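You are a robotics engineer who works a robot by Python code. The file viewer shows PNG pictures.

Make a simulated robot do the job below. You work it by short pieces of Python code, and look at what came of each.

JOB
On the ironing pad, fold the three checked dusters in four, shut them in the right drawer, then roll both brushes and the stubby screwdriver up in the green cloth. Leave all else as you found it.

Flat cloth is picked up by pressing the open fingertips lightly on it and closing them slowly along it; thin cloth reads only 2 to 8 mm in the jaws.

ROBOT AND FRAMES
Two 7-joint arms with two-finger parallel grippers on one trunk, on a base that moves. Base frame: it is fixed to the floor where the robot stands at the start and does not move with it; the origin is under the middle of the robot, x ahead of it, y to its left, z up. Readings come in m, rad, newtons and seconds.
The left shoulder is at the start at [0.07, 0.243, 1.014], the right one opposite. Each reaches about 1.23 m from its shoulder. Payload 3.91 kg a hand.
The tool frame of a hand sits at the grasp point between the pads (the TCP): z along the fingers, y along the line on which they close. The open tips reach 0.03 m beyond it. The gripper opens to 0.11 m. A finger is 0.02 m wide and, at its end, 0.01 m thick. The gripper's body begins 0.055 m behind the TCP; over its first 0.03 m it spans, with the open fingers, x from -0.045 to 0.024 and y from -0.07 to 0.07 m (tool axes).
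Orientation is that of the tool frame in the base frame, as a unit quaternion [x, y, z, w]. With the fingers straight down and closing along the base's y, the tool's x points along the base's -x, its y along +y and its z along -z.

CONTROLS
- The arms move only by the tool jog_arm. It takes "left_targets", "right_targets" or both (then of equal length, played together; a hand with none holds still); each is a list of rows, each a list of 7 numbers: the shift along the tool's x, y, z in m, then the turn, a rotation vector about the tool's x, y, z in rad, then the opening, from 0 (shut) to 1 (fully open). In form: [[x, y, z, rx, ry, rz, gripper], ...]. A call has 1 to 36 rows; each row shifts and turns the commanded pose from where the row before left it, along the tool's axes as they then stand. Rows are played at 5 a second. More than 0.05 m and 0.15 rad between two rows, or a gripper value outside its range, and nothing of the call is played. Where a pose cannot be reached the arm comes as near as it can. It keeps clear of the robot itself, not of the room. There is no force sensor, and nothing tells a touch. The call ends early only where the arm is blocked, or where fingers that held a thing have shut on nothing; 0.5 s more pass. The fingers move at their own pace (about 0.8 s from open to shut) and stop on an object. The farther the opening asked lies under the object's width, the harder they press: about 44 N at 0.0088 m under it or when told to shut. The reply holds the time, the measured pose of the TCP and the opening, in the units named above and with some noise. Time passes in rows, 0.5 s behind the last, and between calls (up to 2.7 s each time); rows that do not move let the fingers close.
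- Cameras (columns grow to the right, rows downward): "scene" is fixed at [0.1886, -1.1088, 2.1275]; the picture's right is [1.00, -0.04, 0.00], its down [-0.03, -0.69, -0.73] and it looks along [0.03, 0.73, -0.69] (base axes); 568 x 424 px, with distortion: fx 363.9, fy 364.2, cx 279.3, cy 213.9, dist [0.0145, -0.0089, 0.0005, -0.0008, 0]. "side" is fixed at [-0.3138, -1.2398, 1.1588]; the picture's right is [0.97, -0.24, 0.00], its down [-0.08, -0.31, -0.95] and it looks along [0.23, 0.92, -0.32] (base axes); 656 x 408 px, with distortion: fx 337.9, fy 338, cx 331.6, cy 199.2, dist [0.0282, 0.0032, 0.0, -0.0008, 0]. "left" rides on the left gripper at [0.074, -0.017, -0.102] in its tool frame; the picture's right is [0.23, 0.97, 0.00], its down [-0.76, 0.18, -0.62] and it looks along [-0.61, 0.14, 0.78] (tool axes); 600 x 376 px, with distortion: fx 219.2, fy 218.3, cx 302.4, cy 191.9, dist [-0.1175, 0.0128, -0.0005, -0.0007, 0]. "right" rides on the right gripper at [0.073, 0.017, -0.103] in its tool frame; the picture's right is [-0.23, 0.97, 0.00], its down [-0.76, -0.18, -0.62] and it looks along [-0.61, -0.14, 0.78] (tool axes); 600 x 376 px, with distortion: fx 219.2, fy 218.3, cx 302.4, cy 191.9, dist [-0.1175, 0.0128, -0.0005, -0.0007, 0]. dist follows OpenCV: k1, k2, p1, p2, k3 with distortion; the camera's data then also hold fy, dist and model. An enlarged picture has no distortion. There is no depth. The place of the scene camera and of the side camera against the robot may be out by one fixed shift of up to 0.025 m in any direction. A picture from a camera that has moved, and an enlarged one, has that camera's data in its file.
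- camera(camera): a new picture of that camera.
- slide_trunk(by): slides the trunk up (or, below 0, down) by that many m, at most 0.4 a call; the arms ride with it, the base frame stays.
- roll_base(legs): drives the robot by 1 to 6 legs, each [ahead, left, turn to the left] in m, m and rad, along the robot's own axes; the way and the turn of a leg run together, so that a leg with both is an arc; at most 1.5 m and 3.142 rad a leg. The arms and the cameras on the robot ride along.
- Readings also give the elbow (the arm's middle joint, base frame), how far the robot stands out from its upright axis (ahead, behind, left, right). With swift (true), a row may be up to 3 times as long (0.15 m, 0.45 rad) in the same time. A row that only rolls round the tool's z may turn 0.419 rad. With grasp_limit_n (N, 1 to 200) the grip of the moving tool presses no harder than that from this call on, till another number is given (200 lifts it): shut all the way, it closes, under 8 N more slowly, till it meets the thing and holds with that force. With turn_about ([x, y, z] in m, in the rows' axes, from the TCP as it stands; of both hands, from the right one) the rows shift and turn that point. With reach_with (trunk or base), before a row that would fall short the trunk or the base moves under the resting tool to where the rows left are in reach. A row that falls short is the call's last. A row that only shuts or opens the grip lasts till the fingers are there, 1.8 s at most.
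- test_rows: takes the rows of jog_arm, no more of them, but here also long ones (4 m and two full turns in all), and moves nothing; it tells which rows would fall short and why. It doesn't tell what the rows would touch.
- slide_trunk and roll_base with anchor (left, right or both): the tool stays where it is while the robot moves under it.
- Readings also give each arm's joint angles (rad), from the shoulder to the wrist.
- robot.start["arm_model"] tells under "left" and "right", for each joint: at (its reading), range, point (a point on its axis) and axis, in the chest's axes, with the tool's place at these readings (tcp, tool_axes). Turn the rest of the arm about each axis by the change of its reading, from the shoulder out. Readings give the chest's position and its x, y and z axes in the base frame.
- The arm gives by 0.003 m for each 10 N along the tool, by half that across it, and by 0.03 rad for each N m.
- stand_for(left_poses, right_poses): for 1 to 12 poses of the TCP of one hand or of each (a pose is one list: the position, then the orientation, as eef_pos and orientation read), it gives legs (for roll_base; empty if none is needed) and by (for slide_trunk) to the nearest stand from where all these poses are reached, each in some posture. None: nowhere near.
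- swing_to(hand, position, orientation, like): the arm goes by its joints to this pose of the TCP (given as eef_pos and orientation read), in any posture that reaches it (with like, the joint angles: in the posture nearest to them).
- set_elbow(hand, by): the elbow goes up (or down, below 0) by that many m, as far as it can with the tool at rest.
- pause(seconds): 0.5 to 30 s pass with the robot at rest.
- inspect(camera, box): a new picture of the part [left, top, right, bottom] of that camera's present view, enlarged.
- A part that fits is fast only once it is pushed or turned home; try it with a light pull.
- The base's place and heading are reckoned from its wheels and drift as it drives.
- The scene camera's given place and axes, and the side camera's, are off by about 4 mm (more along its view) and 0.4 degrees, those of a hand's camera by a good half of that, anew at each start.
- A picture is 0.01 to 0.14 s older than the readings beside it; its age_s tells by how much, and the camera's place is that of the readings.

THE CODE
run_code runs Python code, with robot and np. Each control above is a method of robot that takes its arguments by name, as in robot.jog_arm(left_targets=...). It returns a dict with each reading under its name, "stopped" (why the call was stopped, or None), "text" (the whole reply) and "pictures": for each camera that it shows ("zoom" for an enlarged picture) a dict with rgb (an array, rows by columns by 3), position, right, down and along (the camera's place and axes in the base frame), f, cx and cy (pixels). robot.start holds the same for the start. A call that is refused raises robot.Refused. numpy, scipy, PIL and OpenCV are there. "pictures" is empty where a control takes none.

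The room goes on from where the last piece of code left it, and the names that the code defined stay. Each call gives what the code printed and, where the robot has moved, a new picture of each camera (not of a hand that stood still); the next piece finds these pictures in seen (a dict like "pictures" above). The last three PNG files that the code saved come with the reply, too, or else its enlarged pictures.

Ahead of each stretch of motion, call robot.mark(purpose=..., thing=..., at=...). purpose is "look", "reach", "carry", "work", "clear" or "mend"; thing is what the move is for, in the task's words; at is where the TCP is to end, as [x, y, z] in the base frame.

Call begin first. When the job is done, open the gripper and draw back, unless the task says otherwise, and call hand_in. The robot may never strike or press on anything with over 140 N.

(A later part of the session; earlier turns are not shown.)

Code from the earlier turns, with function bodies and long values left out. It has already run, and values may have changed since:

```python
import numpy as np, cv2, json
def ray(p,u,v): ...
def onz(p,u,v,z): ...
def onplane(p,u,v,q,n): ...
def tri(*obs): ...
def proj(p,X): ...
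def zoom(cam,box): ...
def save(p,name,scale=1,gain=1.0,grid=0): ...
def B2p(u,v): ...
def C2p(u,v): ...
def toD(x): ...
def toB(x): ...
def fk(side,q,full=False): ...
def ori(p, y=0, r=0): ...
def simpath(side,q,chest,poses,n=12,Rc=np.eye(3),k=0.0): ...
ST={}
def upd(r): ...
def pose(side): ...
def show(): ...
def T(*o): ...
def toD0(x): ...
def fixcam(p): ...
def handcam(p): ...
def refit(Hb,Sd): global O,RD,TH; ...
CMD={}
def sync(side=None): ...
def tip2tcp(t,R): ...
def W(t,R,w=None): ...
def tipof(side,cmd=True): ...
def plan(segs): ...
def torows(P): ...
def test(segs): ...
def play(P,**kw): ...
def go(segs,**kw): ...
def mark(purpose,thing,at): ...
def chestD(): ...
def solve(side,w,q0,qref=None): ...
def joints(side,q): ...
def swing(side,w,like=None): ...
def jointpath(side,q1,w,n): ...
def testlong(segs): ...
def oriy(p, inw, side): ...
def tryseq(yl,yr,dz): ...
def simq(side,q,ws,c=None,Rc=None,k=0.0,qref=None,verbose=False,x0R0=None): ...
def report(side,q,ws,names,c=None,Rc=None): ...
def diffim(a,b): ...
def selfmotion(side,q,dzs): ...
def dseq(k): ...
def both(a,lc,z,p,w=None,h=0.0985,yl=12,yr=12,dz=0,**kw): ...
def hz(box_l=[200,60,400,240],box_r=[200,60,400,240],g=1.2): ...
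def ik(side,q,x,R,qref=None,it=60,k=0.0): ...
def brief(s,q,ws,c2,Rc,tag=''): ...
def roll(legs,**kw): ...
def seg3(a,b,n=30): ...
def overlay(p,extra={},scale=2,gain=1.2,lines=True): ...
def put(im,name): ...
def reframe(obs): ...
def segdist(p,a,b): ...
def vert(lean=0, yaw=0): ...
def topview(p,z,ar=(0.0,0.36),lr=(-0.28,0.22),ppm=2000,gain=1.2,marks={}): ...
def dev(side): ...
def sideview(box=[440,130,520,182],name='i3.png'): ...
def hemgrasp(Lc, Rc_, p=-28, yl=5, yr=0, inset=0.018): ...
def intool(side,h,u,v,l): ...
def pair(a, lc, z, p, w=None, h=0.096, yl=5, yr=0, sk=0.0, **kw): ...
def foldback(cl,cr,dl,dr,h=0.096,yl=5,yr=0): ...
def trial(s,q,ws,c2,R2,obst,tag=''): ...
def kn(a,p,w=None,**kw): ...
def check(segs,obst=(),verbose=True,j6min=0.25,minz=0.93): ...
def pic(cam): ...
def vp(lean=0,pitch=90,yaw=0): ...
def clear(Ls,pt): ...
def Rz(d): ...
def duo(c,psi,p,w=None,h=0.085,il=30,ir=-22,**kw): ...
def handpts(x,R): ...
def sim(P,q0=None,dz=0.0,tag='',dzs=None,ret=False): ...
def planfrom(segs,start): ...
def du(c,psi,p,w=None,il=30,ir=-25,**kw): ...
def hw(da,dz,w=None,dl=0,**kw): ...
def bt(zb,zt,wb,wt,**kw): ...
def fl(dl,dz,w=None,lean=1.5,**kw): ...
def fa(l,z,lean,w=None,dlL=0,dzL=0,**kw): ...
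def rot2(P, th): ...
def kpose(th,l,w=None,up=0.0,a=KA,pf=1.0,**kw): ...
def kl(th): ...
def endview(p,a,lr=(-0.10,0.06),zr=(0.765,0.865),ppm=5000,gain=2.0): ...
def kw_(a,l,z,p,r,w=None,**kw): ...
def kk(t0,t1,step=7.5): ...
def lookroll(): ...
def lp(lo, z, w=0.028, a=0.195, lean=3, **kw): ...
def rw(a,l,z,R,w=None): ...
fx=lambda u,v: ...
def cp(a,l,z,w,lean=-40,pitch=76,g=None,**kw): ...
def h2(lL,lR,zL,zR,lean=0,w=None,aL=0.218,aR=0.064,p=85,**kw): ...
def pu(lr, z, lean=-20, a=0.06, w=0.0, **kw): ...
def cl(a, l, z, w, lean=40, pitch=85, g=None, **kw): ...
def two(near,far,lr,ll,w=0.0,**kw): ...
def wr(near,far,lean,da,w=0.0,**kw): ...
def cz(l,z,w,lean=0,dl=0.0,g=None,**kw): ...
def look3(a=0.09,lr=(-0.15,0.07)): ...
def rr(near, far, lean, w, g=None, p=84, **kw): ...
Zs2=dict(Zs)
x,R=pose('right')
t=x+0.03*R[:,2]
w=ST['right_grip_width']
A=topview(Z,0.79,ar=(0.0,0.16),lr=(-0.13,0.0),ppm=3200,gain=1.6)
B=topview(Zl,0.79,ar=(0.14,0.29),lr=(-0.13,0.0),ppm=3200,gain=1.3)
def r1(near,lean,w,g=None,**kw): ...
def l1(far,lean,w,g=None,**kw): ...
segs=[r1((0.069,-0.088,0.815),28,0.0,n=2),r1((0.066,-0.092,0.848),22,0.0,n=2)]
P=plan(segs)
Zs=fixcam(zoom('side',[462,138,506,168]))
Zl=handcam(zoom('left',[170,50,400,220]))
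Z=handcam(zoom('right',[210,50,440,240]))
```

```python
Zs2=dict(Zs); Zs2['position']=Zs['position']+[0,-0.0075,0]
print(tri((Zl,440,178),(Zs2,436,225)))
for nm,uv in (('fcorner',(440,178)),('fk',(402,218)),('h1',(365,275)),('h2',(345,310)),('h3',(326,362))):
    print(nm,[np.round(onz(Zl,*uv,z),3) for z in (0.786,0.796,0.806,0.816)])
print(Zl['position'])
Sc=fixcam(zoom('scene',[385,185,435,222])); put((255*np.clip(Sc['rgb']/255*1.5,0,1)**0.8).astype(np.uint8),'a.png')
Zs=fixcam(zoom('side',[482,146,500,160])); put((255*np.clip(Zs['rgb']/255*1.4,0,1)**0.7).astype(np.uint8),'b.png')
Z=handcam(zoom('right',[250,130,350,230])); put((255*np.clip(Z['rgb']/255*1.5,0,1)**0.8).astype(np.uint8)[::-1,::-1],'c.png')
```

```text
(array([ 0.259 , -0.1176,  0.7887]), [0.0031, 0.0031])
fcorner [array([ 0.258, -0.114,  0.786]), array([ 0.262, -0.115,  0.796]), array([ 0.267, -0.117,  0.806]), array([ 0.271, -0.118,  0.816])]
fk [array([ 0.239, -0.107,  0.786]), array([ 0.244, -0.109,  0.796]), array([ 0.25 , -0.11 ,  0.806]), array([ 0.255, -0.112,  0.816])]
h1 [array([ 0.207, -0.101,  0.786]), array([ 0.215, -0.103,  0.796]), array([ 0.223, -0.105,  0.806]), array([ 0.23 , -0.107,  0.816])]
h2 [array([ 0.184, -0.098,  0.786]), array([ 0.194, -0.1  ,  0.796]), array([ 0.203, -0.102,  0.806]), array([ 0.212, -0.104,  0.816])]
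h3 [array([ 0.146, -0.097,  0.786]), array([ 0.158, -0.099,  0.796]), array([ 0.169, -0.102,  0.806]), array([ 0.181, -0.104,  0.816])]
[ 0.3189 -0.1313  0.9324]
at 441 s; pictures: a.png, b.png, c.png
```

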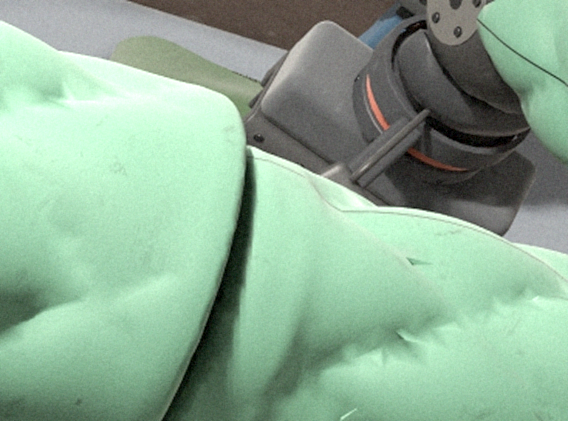

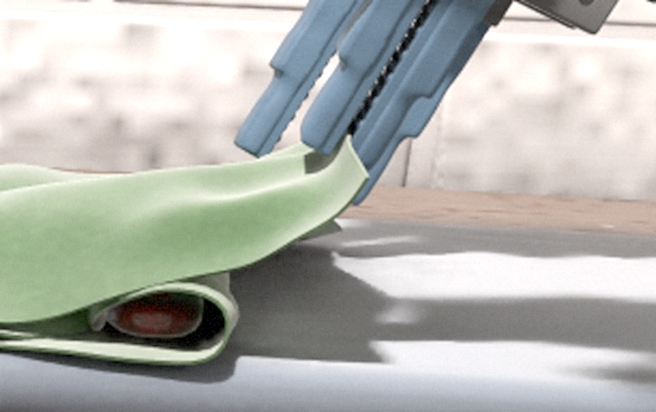

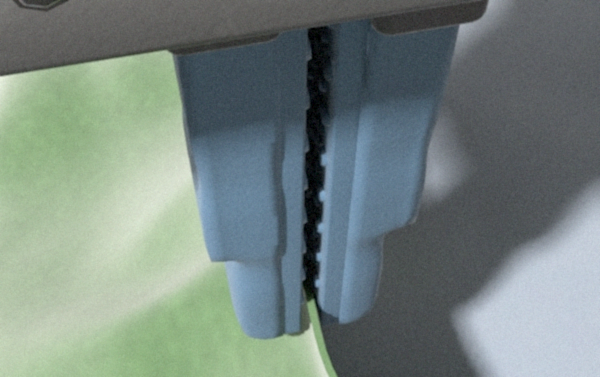

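```python
segs=[l1((0.220,-0.117,0.800),28,0.024,n=1),l1((0.213,-0.113,0.7903),30,0.024,n=2),l1((0.213,-0.089,0.7905),30,0.022,n=3),l1((0.213,-0.088,0.794),30,0.0,n=5),l1((0.213,-0.088,0.794),30,0.0,n=1)]
P=plan(segs); P['right']=[list(CMD['right'])]*len(P['left']); o=sim(P)
mark('reach','green cloth',P['left'][-1][0])
go(segs); show(); print(dev('left'))
Zl=handcam(zoom('left',[170,50,400,220])); put(Zl['rgb'],'c.png')
```

```text
l n 12 lim j2 0.19 |j6| 1.72 err 0.000 elb z>1.17 l>0.218 lamp arm 0.123 hand 0.127 bott 0.290 [ 1.32 -0.17 -1.89  0.8   1.54 -1.73 -1.84] [0.06 0.24 1.17]
 r n 12 lim j4 0.57 |j6| 1.03 err 0.000 elb z>1.17 l>-0.473 lamp arm 0.179 hand 0.186 bott 0.217 [ 1.15  0.99 -1.55  1.95  1.47 -1.03  0.66] [-0.34 -0.47  1.17]
   hand-hand 0.040 arm-arm 0.065
l tcp [ 0.2156 -0.104   0.8212] z [-0.1   0.5  -0.86] x [ 0.99  0.05 -0.09] w 0.0021 elb [0.07 0.25 1.17] q [ 1.34 -0.16 -1.89  0.84  1.54 -1.73 -1.81]
r tcp [ 0.0621 -0.1029  0.876 ] z [ 0.1   0.37 -0.92] x [-0.99  0.04 -0.09] w 0.002 elb [-0.35 -0.47  1.18] q [ 1.15  1.   -1.55  1.97  1.46 -1.03  0.68]
t 444.0 chest [-0.5162  0.2696  1.3075] head -14.948805169784052
[-0.0005 -0.0011  0.0001]
at 444 s; pictures: scene, left, side, c.png
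```

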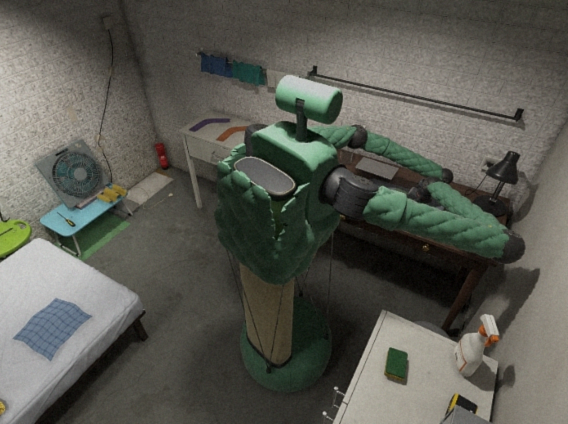

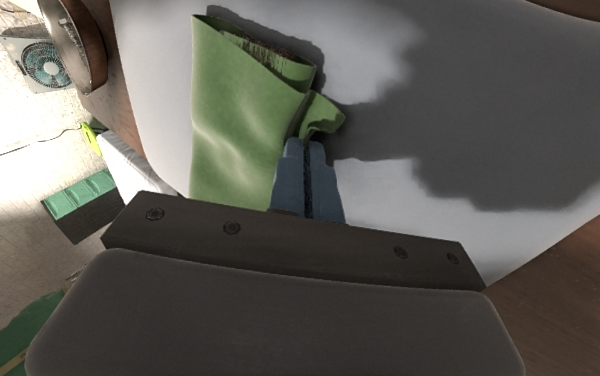

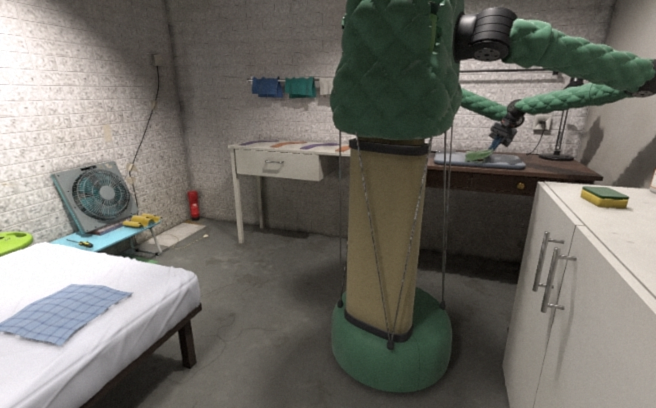

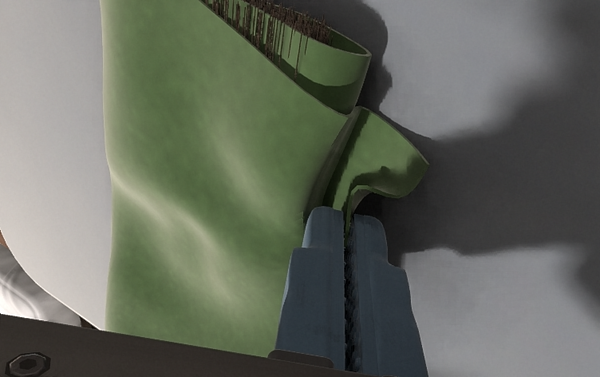

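```python
def hh(l,z,lean,dl=0.0,dz=0.0,w=0.0,aN=0.068,aF=0.216,**kw): return rr((aN,l,z),(aF,l+dl,z+dz),lean,w,**kw)
segs=[hh(-0.085,0.852,22,dz=-0.015,n=2),hh(-0.05,0.89,20,dz=-0.004,n=2),hh(-0.005,0.912,18,dz=-0.004,n=2)]
P=plan(segs); o=sim(P)
mark('work','green cloth',P['right'][-1][0])
go(segs); show()
def look4():
    global Zs,Zl,Z
    Zs=fixcam(zoom('side',[452,128,508,170])); Zs2=dict(Zs); Zs2['position']=Zs['position']+[0,-0.0075,0]
    put(endview(Zs2,0.03,lr=(-0.13,0.07),zr=(0.765,0.925),ppm=3800,gain=1.2),'b.png')
    Zl=handcam(zoom('left',[230,50,470,230])); put(Zl['rgb'],'c.png')
    Z=handcam(zoom('right',[130,50,370,230])); put((255*np.clip(Z['rgb']/255*1.5,0,1)**0.8).astype(np.uint8)[::-1,::-1],'a.png')
look4()
```

```text
l n 6 lim j2 0.29 |j6| 1.64 err 0.000 elb z>1.18 l>0.262 lamp arm 0.142 hand 0.146 bott 0.234 [ 1.46  0.16 -1.78  1.32  1.59 -1.64 -1.7 ] [0.14 0.4  1.24]
 r n 6 lim j4 0.46 |j6| 1.03 err 0.000 elb z>1.17 l>-0.472 lamp arm 0.180 hand 0.188 bott 0.219 [ 1.23  0.88 -1.55  2.06  1.38 -1.15  0.92] [-0.28 -0.45  1.18]
   hand-hand 0.031 arm-arm 0.079
l tcp [ 0.2174 -0.0149  0.9375] z [-0.1   0.3  -0.95] x [ 1.    0.03 -0.09] w 0.0021 elb [0.13 0.41 1.25] q [ 1.48  0.17 -1.78  1.35  1.58 -1.64 -1.67]
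r tcp [ 0.0646 -0.0129  0.9402] z [ 0.1   0.3  -0.95] x [-0.99  0.03 -0.1 ] w 0.002 elb [-0.29 -0.45  1.19] q [ 1.24  0.89 -1.55  2.08  1.37 -1.16  0.94]
t 445.7 chest [-0.5148  0.2736  1.3064] head -14.948805169784052
at 447 s; pictures: scene, right, left, side, b.png, c.png, a.png
```

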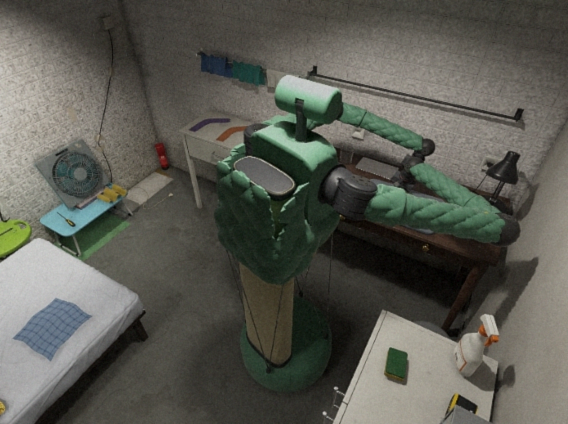

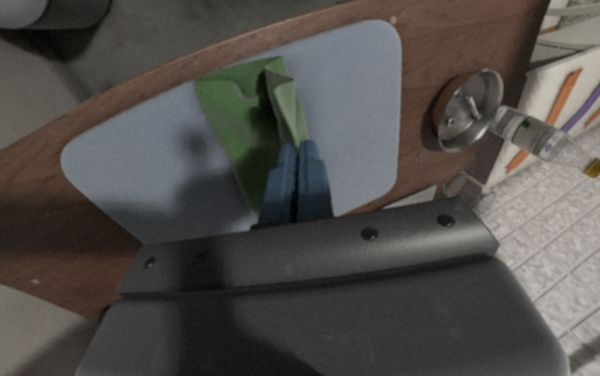

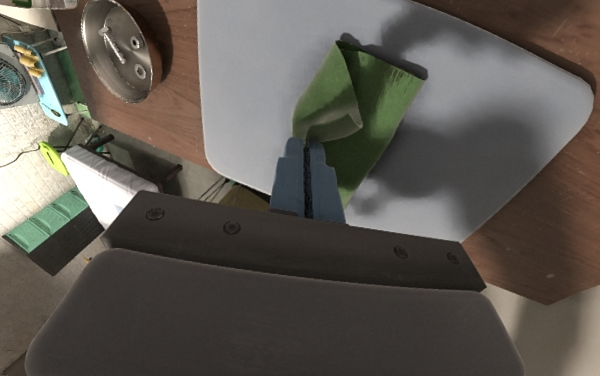

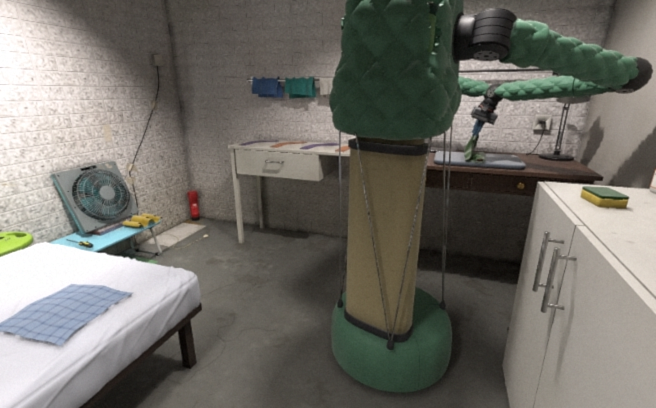

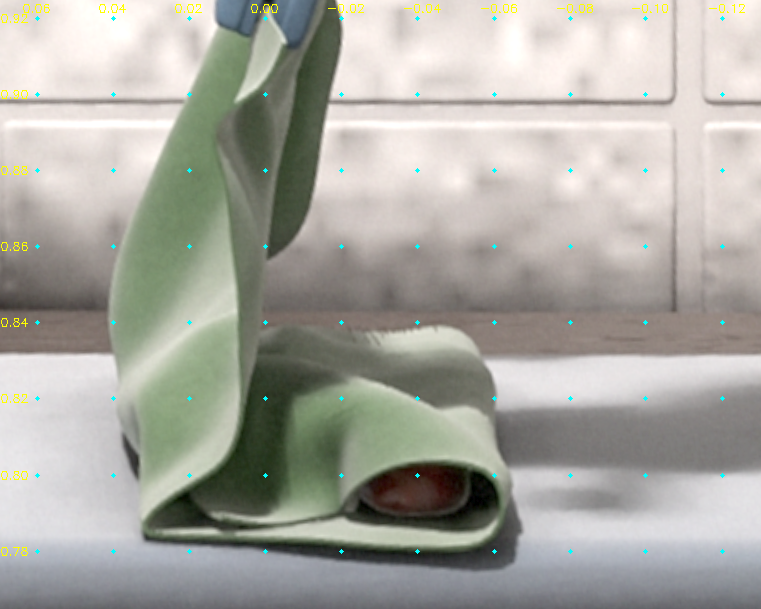

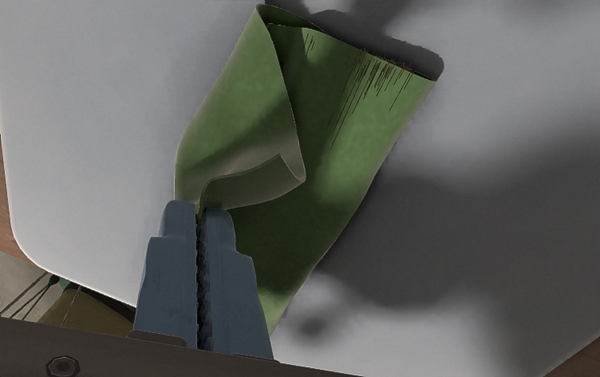

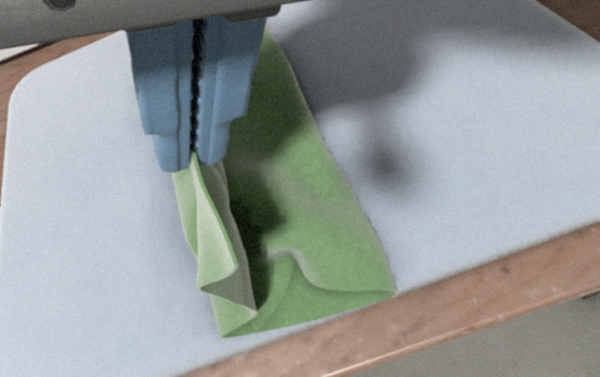

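```python
segs=[hh(-0.008,0.945,14,dz=-0.004,n=2),hh(-0.018,0.968,12,dz=-0.004,n=3)]
P=plan(segs); o=sim(P)
mark('work','green cloth with the brushes and the screwdriver',P['right'][-1][0])
go(segs); show(); print(dev('right'),dev('left'))
def look4():
    global Zs,Zl,Z
    Zs=fixcam(zoom('side',[452,128,508,170])); Zs2=dict(Zs); Zs2['position']=Zs['position']+[0,-0.0075,0]
    put(endview(Zs2,0.03,lr=(-0.13,0.07),zr=(0.765,0.925),ppm=3800,gain=1.2),'b.png')
    Zl=handcam(zoom('left',[260,70,450,220])); put(Zl['rgb'],'c.png')
    Z=handcam(zoom('right',[170,80,360,230])); put((255*np.clip(Z['rgb']/255*1.5,0,1)**0.8).astype(np.uint8)[::-1,::-1],'a.png')
look4()
```

```text
l n 5 lim j6 0.37 |j6| 1.62 err 0.000 elb z>1.25 l>0.410 lamp arm 0.245 hand 0.238 bott 0.236 [ 1.51  0.19 -1.72  1.37  1.62 -1.62 -1.69] [0.14 0.42 1.27]
 r n 5 lim j4 0.41 |j6| 1.19 err 0.000 elb z>1.19 l>-0.450 lamp arm 0.233 hand 0.255 bott 0.283 [ 1.33  0.88 -1.54  2.1   1.39 -1.29  0.96] [-0.27 -0.45  1.22]
   hand-hand 0.031 arm-arm 0.093
left off [-0.0025 -0.     -0.0006] [-0.0006 -0.0061 -0.0007]
l tcp [ 0.2166 -0.0242  0.9939] z [-0.1   0.21 -0.97] x [ 1.    0.02 -0.1 ] w 0.0021 elb [0.14 0.43 1.27] q [ 1.52  0.2  -1.72  1.41  1.61 -1.61 -1.66]
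r tcp [ 0.0648 -0.0227  0.9976] z [ 0.1   0.2  -0.97] x [-0.99  0.02 -0.1 ] w 0.002 elb [-0.28 -0.45  1.22] q [ 1.32  0.89 -1.52  2.12  1.38 -1.3   0.98]
t 448.0 chest [-0.5153  0.2724  1.3056] head -14.948805169784052
[-0.0001  0.0015  0.0007] [-0.0025 -0.     -0.0006]
at 449 s; pictures: scene, right, left, side, b.png, c.png, a.png
```

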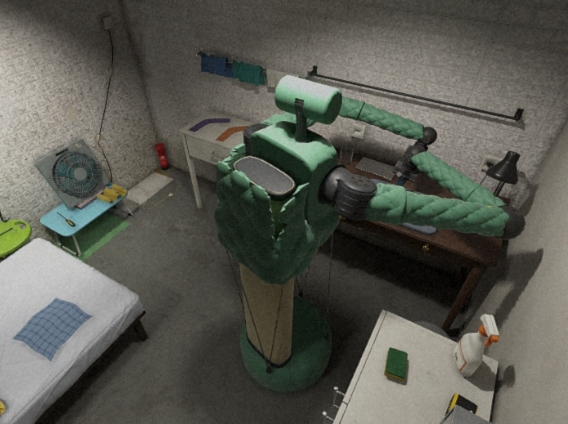

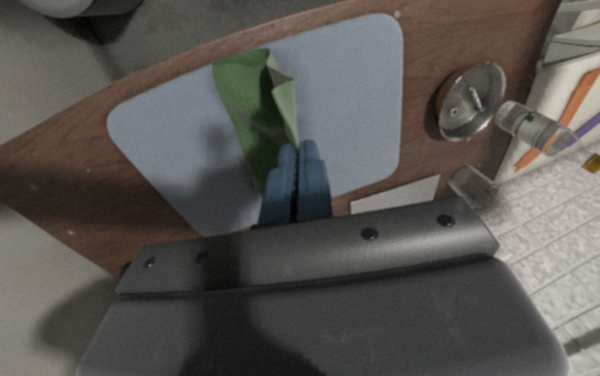

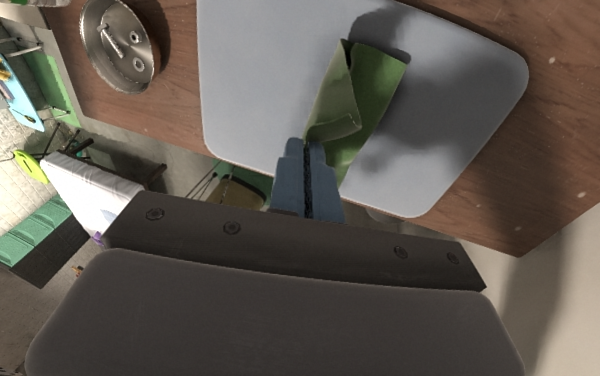

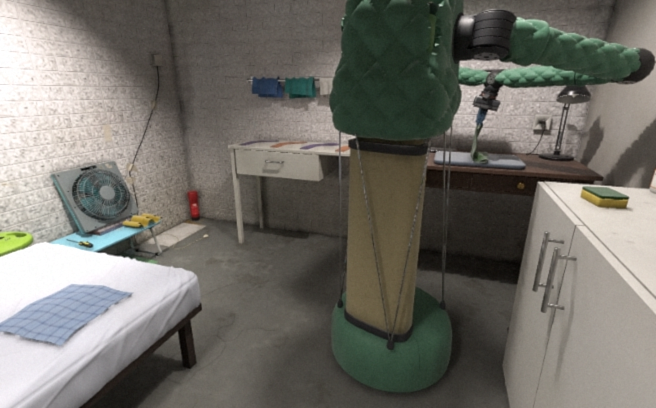

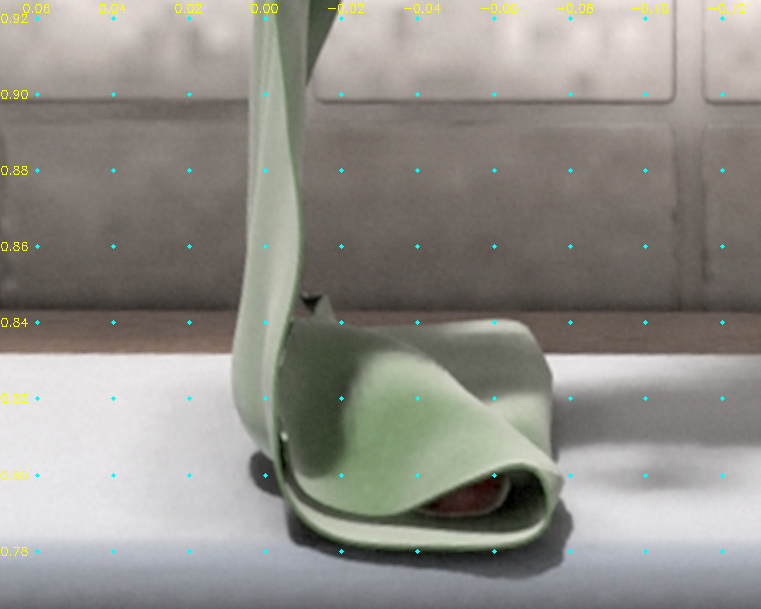

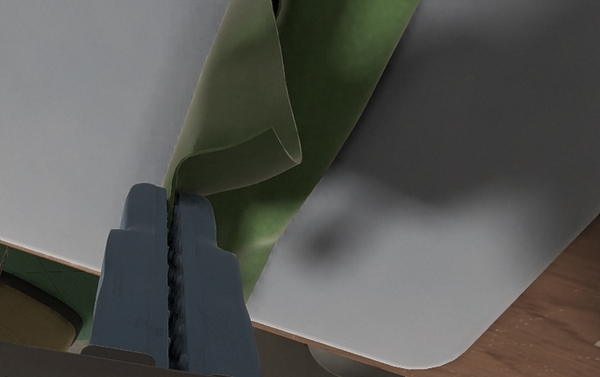

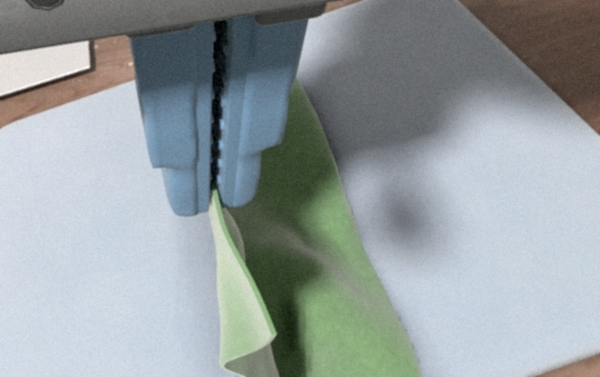

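```python
segs=[hh(-0.024,0.990,10,dz=-0.003,n=4)]
P=plan(segs); o=sim(P)
go(segs); print(dev('right'),dev('left'))
def look4():
    global Zs,Zl,Z
    Zs=fixcam(zoom('side',[458,138,506,170])); Zs2=dict(Zs); Zs2['position']=Zs['position']+[0,-0.0075,0]
    put(endview(Zs2,0.03,lr=(-0.13,0.05),zr=(0.765,0.885),ppm=4400,gain=1.3),'b.png')
    Zl=handcam(zoom('left',[280,25,450,200])); put(np.clip(Zl['rgb']*1.4,0,255).astype(np.uint8),'c.png')
    Z=handcam(zoom('right',[180,35,350,210])); put((255*np.clip(Z['rgb']/255*1.5,0,1)**0.8).astype(np.uint8)[::-1,::-1],'a.png')
look4()
```

```text
l n 4 lim j6 0.39 |j6| 1.61 err 0.000 elb z>1.27 l>0.421 lamp arm 0.260 hand 0.238 bott 0.250 [ 1.52  0.2  -1.7   1.39  1.63 -1.61 -1.69] [0.14 0.42 1.28]
 r n 4 lim j4 0.40 |j6| 1.31 err 0.000 elb z>1.22 l>-0.452 lamp arm 0.243 hand 0.254 bott 0.291 [ 1.35  0.88 -1.52  2.11  1.4  -1.34  0.97] [-0.27 -0.45  1.23]
   hand-hand 0.031 arm-arm 0.093
[-0.      0.0012  0.0005] [-0.0021 -0.0001 -0.0008]
at 451 s; pictures: scene, right, left, side, b.png, c.png, a.png
```

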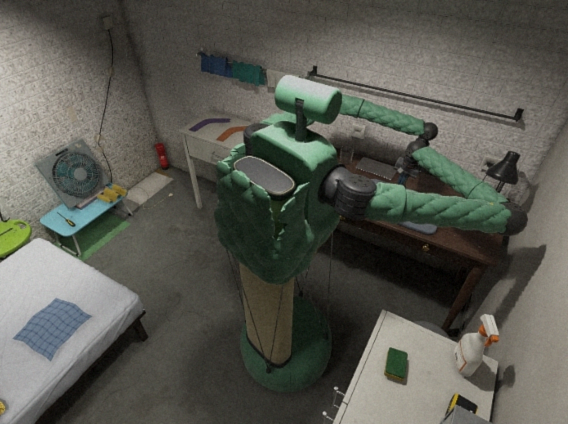

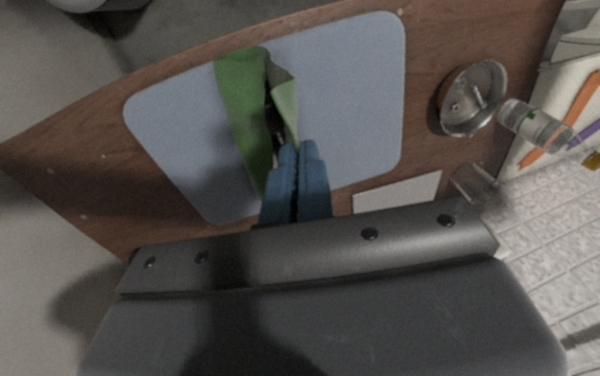

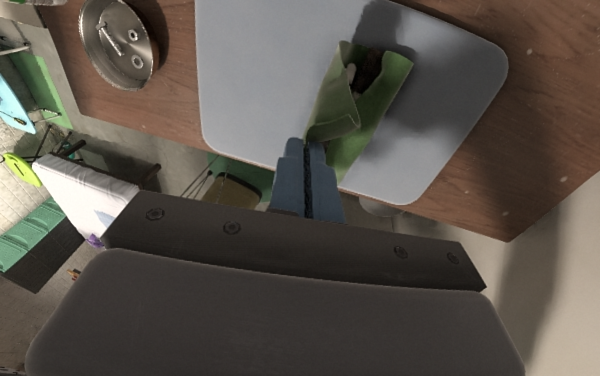

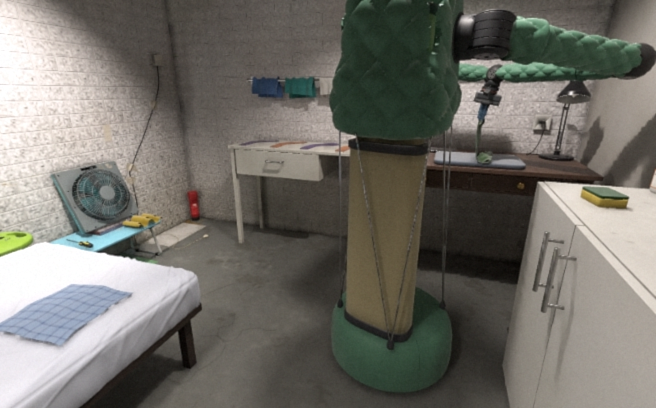

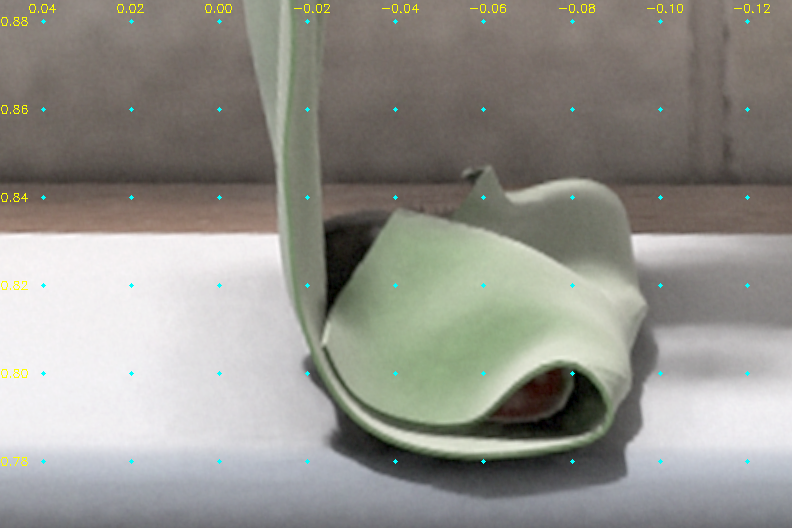

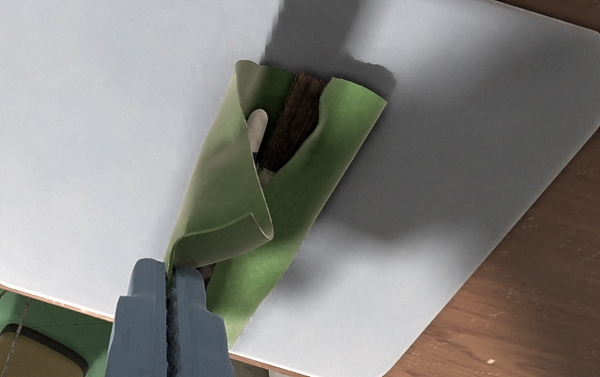

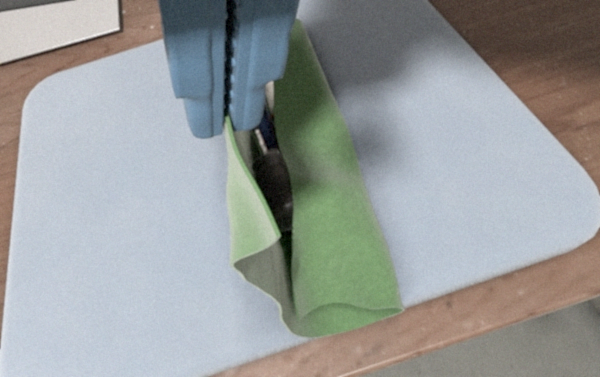

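```python
Zl=handcam(zoom('left',[325,30,425,130]))
put(topview(Zl,0.797,ar=(0.16,0.30),lr=(-0.12,0.02),ppm=4500,gain=1.8),'a.png')
Z=handcam(zoom('right',[205,40,305,190]))
put(topview(Z,0.80,ar=(0.0,0.20),lr=(-0.12,0.02),ppm=4000,gain=1.9),'b.png')
print(Zl['position'],Z['position'])
```

```text
[ 0.301  -0.0273  1.113 ] [-0.0179 -0.028   1.1153]
at 451 s; pictures: a.png, b.png
```

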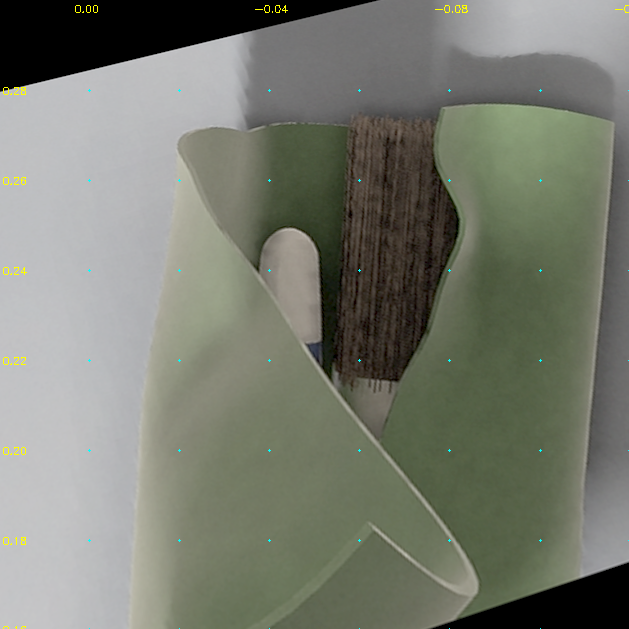

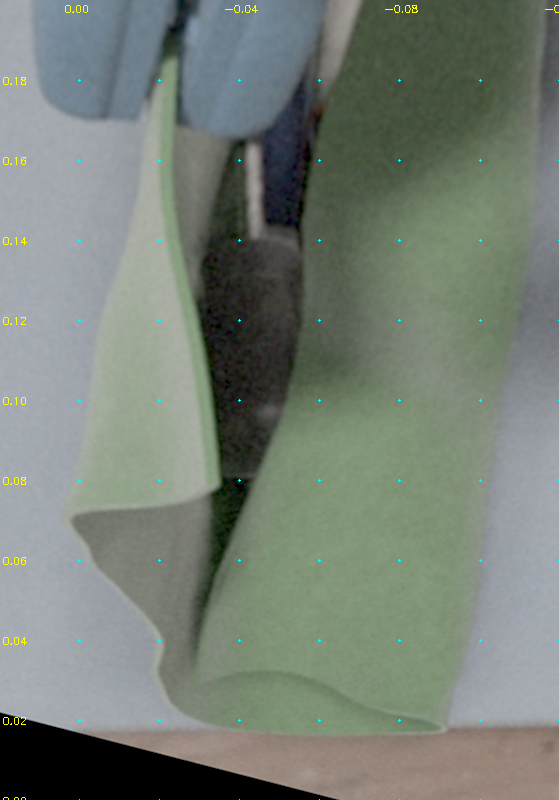

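```python
segs=[hh(0.02,0.968,4,dz=-0.003,n=2),hh(0.075,0.935,-2,dz=-0.003,n=2),hh(0.125,0.885,-8,dz=-0.002,n=2),hh(0.155,0.832,-13,aN=0.064,aF=0.212,n=2),hh(0.162,0.797,-15,aN=0.062,aF=0.210,dl=0.004,n=2)]
P=plan(segs); o=sim(P)
mark('mend','green cloth',P['right'][-1][0])
go(segs); show()
Kr=pic('right'); Kl=pic('left')
A=topview(Kr,0.785,ar=(-0.02,0.16),lr=(-0.14,0.22),ppm=2400,gain=1.6); B=topview(Kl,0.785,ar=(0.13,0.31),lr=(-0.14,0.22),ppm=2400,gain=1.3)
put(np.vstack([B,A]),'a.png')
Zs=fixcam(zoom('side',[428,136,505,182])); put(np.clip(Zs['rgb']*1.25,0,255).astype(np.uint8),'b.png')
```

```text
l n 10 lim j6 0.45 |j6| 1.07 err 0.000 elb z>1.16 l>0.458 lamp arm 0.296 hand 0.268 bott 0.094 [ 1.24  0.67 -1.68  1.7   1.44 -1.07 -1.88] [0.09 0.68 1.16]
 r n 10 lim j4 0.40 |j6| 1.37 err 0.000 elb z>1.13 l>-0.437 lamp arm 0.191 hand 0.283 bott 0.298 [ 1.25  0.35 -1.82  1.91  1.   -1.59  1.39] [-0.08 -0.25  1.13]
   hand-hand 0.031 arm-arm 0.088
l tcp [0.2117 0.173  0.8261] z [-0.1  -0.26 -0.96] x [ 1.   -0.03 -0.09] w 0.0021 elb [0.09 0.69 1.16] q [ 1.24  0.67 -1.68  1.72  1.42 -1.06 -1.85]
r tcp [0.0591 0.1705 0.8253] z [ 0.1  -0.27 -0.96] x [-0.99 -0.03 -0.1 ] w 0.002 elb [-0.09 -0.25  1.14] q [ 1.25  0.36 -1.82  1.93  1.   -1.6   1.4 ]
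t 453.9 chest [-0.5142  0.2775  1.3073] head -14.948805169784052
at 454 s; pictures: scene, right, left, side, a.png, b.png
```

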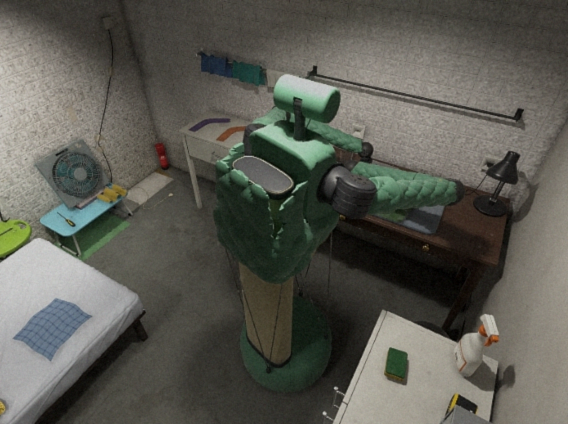

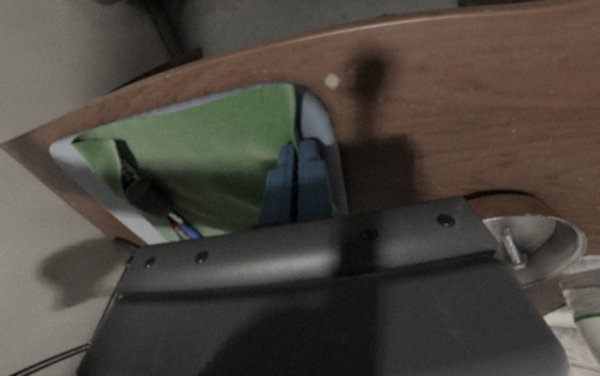

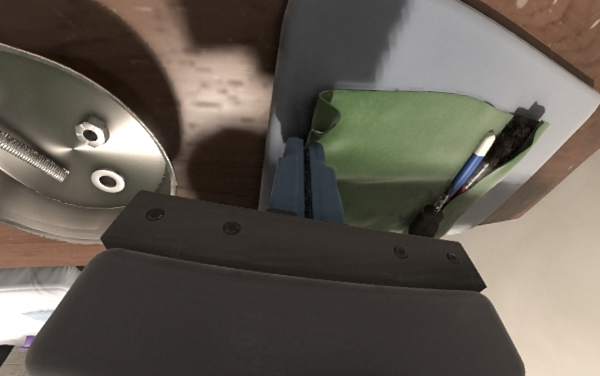

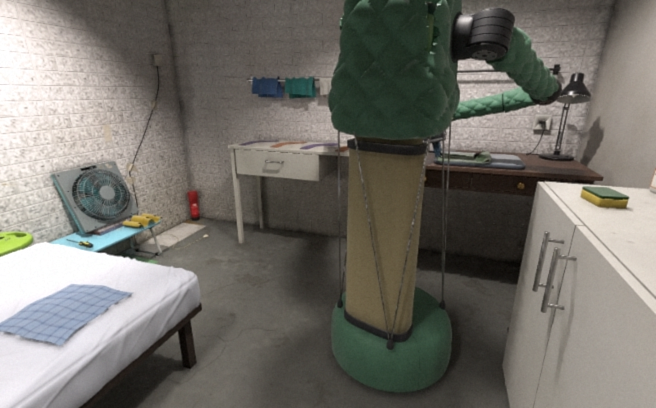

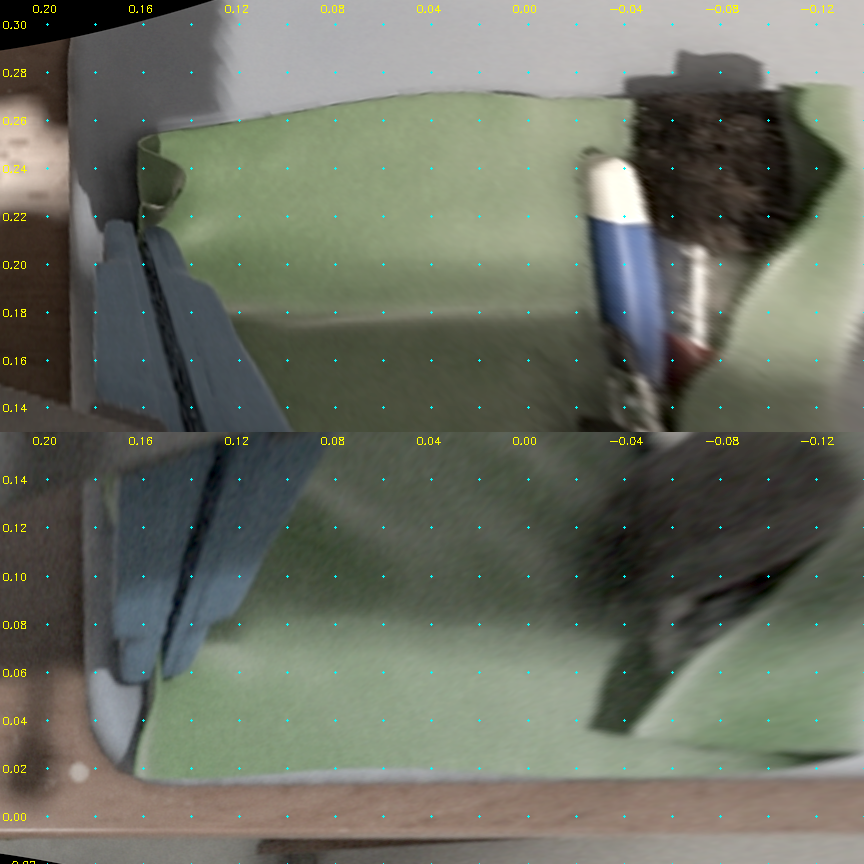

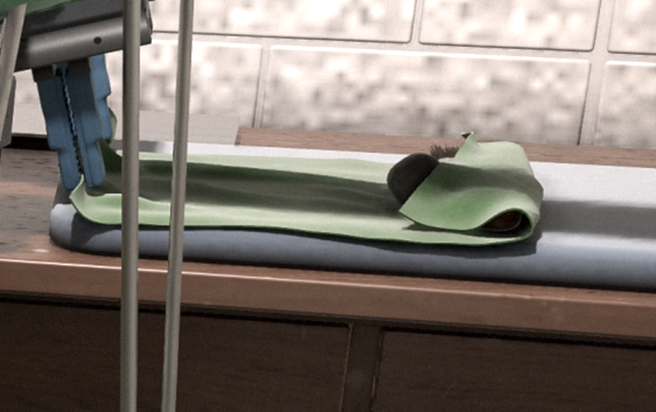

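```python
def hl(near,far,lean,w,**kw):
    return dict(right=cp(*near,w,lean=lean,pitch=84)['right'],left=cl(*far,w,lean=-lean,pitch=84)['left'],**kw)
segs=[hl((0.060,0.163,0.793),(0.222,0.168,0.793),-15,0.0,n=2),hl((0.060,0.163,0.793),(0.222,0.168,0.793),-15,0.018,n=3),hl((0.060,0.166,0.825),(0.222,0.171,0.825),-12,0.022,n=2),
      dict(left=W([0.215,-0.01,0.855],vp(0,86,180),0.035),right=cp(0.030,0.005,0.812,0.03,lean=-30,pitch=86)['right'])]
P=plan(segs); o=sim(P)
mark('reach','green cloth',P['right'][-1][0])
go(segs); show(); print(dev('right'),dev('left'))
Z=handcam(zoom('right',[190,70,390,230])); put((255*np.clip(Z['rgb']/255*1.5,0,1)**0.8).astype(np.uint8)[::-1,::-1],'a.png')
Zs=fixcam(zoom('side',[460,144,500,169])); put((255*np.clip(Zs['rgb']/255*1.3,0,1)**0.7).astype(np.uint8),'b.png')
Kl=pic('left'); put(topview(Kl,0.792,ar=(0.06,0.30),lr=(-0.14,0.20),ppm=2600,gain=1.3),'c.png')
```

```text
l n 12 lim j6 0.65 |j6| 1.07 err 0.000 elb z>1.15 l>0.467 lamp arm 0.298 hand 0.288 bott 0.087 [ 1.36  0.27 -1.72  1.42  1.47 -1.35 -1.71] [0.14 0.47 1.19]
 r n 12 lim j6 0.28 |j6| 1.57 err 0.000 elb z>1.13 l>-0.341 lamp arm 0.194 hand 0.389 bott 0.298 [ 1.34  0.56 -1.93  2.03  0.96 -1.72  1.31] [-0.14 -0.34  1.19]
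   hand-hand 0.039 arm-arm 0.094
l tcp [ 0.216  -0.0111  0.8847] z [-0.07 -0.01 -1.  ] x [ 1.    0.   -0.07] w 0.0351 elb [0.13 0.47 1.2 ] q [ 1.37  0.28 -1.72  1.46  1.46 -1.35 -1.68]
r tcp [0.0276 0.0071 0.8463] z [ 0.07 -0.51 -0.86] x [-1.   -0.04 -0.06] w 0.031 elb [-0.14 -0.34  1.19] q [ 1.35  0.56 -1.93  2.04  0.96 -1.75  1.33]
t 457.0 chest [-0.5142  0.2751  1.3075] head -14.948805169784052
[-0.0003  0.0001  0.0009] [-0.0011 -0.0011 -0.0002]
at 457 s; pictures: scene, right, left, side, a.png, b.png, c.png
```

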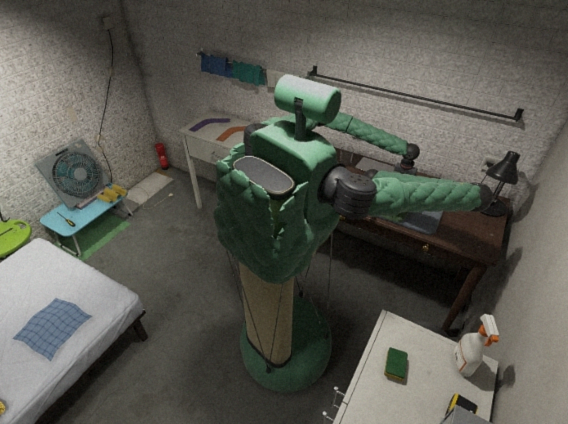

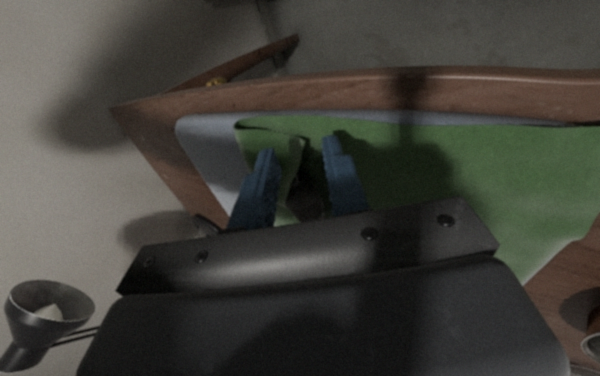

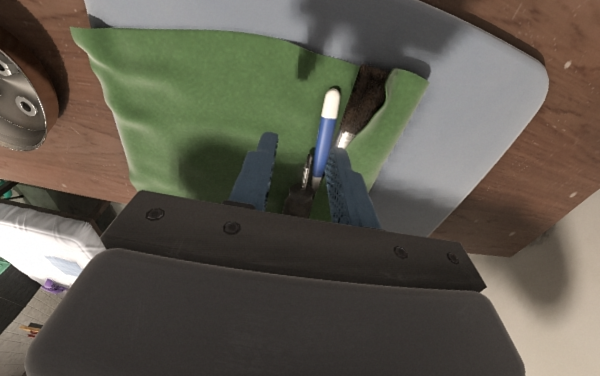

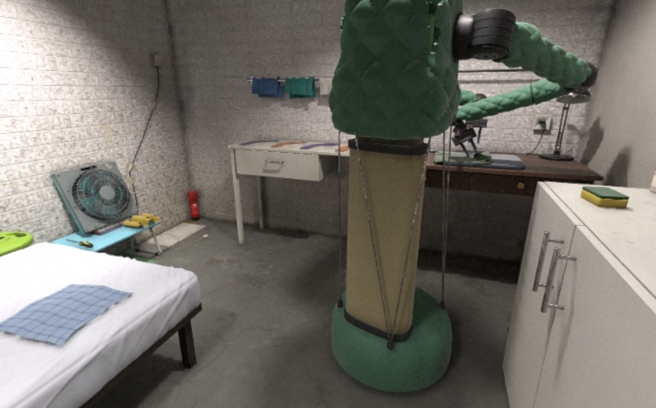

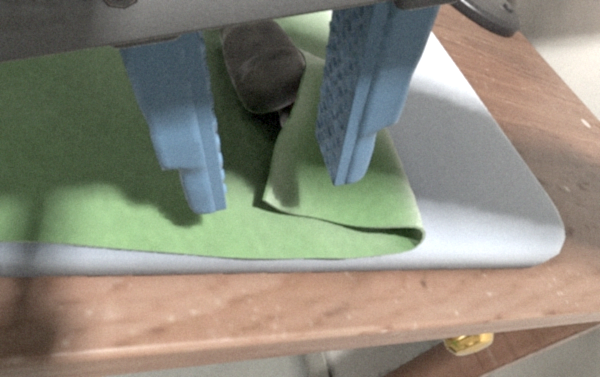

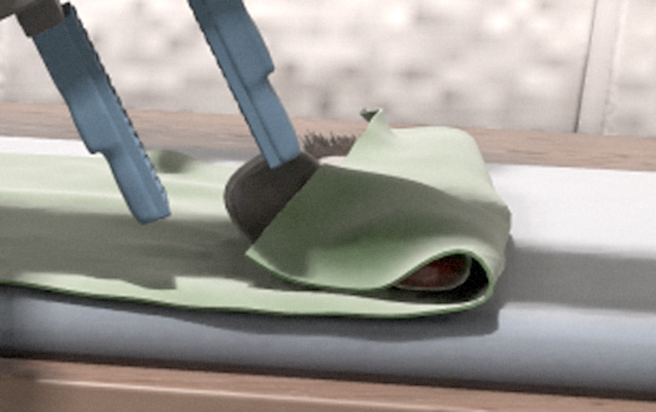

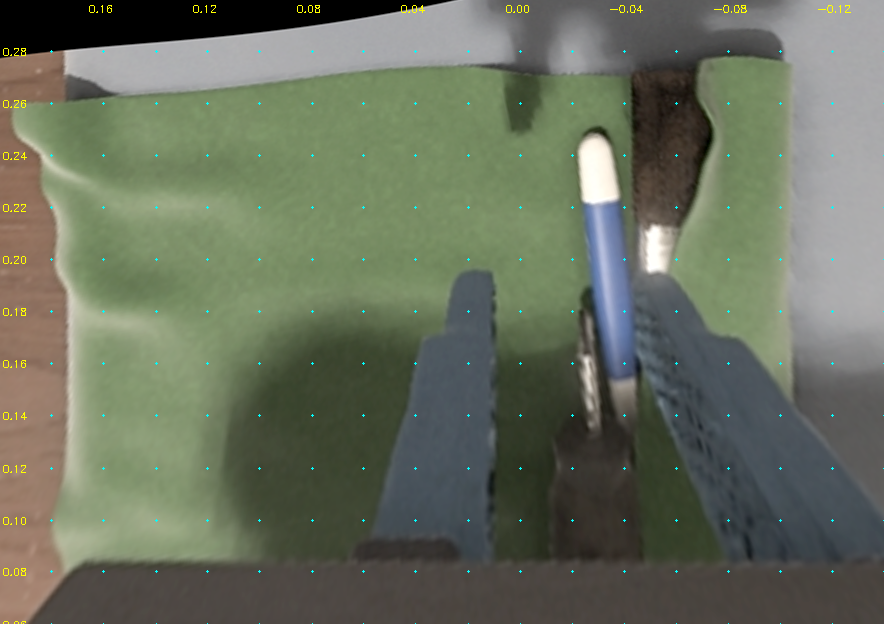

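```python
H_,W_=Z['rgb'].shape[:2]
Zs2=dict(Zs); Zs2['position']=Zs['position']+[0,-0.0075,0]
x,R=pose('right'); t=x+0.03*R[:,2]; w=ST['right_grip_width']
ref=t+R[:,1]*w/2+0.01*R[:,0]; m=tri((Z,*fx(226,208)),(Zs2,170,214))[0]; bias=m-ref
C=tri((Z,*fx(263,200)),(Zs2,247,253))[0]-bias; print(bias,C, tri((Z,*fx(340,225)),(Zs2,350,288))[0]-bias)
k=dict(lean=-33,pitch=87)
a0=C[0]+0.005
segs=[cp(a0,C[1]+0.010,0.7925,0.03,n=2,**k),cp(a0,C[1]-0.012,0.7915,0.026,n=3,**k),cp(a0,C[1]-0.013,0.7935,0.0,n=5,**k),cp(a0,C[1]-0.013,0.7935,0.0,n=1,**k)]
P=plan(segs); P['left']=[list(CMD['left'])]*len(P['right']); o=sim(P)
```

```text
[-0.0033  0.0036  0.0013] [ 0.0334 -0.0202  0.7977] [ 0.0277 -0.0537  0.7914]
 r n 11 lim j6 0.27 |j6| 1.72 err 0.000 elb z>1.18 l>-0.349 lamp arm 0.212 hand 0.371 bott 0.394 [ 1.33  0.56 -1.97  1.96  0.94 -1.73  1.28] [-0.14 -0.34  1.18]
 l n 11 lim j6 0.66 |j6| 1.35 err 0.000 elb z>1.19 l>0.467 lamp arm 0.298 hand 0.288 bott 0.178 [ 1.37  0.27 -1.72  1.43  1.47 -1.35 -1.71] [0.14 0.47 1.19]
   hand-hand 0.054 arm-arm 0.116
at 457 s; pictures: none, as the robot has not moved
```

```python
mark('reach','green cloth',P['right'][-1][0])
go(segs); print(ST['right_grip_width'],dev('right'))
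assert 0.001<ST['right_grip_width']<0.003
segs=[cp(0.034,-0.040,0.820,0.0,lean=-25,pitch=85,n=2),cp(0.028,-0.075,0.850,0.0,lean=-10,pitch=82,n=2),cp(0.024,-0.120,0.848,0.0,lean=5,pitch=80,n=2),cp(0.020,-0.158,0.822,0.0,lean=18,pitch=78,n=3)]
P=plan(segs); P['left']=[list(CMD['left'])]*len(P['right']); o=sim(P)
mark('work','green cloth',P['right'][-1][0])
go(segs); show()
Kl=pic('left'); Kr=pic('right')
A=topview(Kr,0.792,ar=(-0.01,0.15),lr=(-0.20,0.04),ppm=2800,gain=1.6); B=topview(Kl,0.792,ar=(0.09,0.29),lr=(-0.20,0.04),ppm=2800,gain=1.3)
put(np.vstack([B,A]),'a.png')
Zs=fixcam(zoom('side',[464,142,512,172])); put((255*np.clip(Zs['rgb']/255*1.3,0,1)**0.7).astype(np.uint8),'b.png')
```

```text
0.0016 [-0.0001  0.0006  0.0005]
 r n 9 lim j6 0.33 |j6| 0.84 err 0.000 elb z>1.19 l>-0.498 lamp arm 0.194 hand 0.194 bott 0.176 [ 1.26  1.13 -1.77  2.02  1.35 -0.84  0.67] [-0.4  -0.5   1.22]
 l n 9 lim j6 0.66 |j6| 1.35 err 0.000 elb z>1.19 l>0.467 lamp arm 0.298 hand 0.288 bott 0.178 [ 1.37  0.27 -1.72  1.43  1.47 -1.35 -1.71] [0.14 0.47 1.19]
   hand-hand 0.058 arm-arm 0.115
right off [-0.0013  0.0008  0.0022] [-0.0053  0.0018 -0.0019]
l tcp [ 0.2152 -0.0132  0.8845] z [-0.07 -0.01 -1.  ] x [ 1.    0.   -0.07] w 0.0351 elb [0.13 0.47 1.2 ] q [ 1.37  0.28 -1.72  1.46  1.46 -1.35 -1.69]
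r tcp [ 0.0125 -0.1663  0.8521] z [ 0.21  0.3  -0.93] x [-0.98  0.07 -0.2 ] w 0.0016 elb [-0.41 -0.5   1.22] q [ 1.26  1.14 -1.77  2.04  1.33 -0.86  0.7 ]
t 462.9 chest [-0.5166  0.2716  1.3064] head -14.948805169784052
at 463 s; pictures: scene, right, side, a.png, b.png
```

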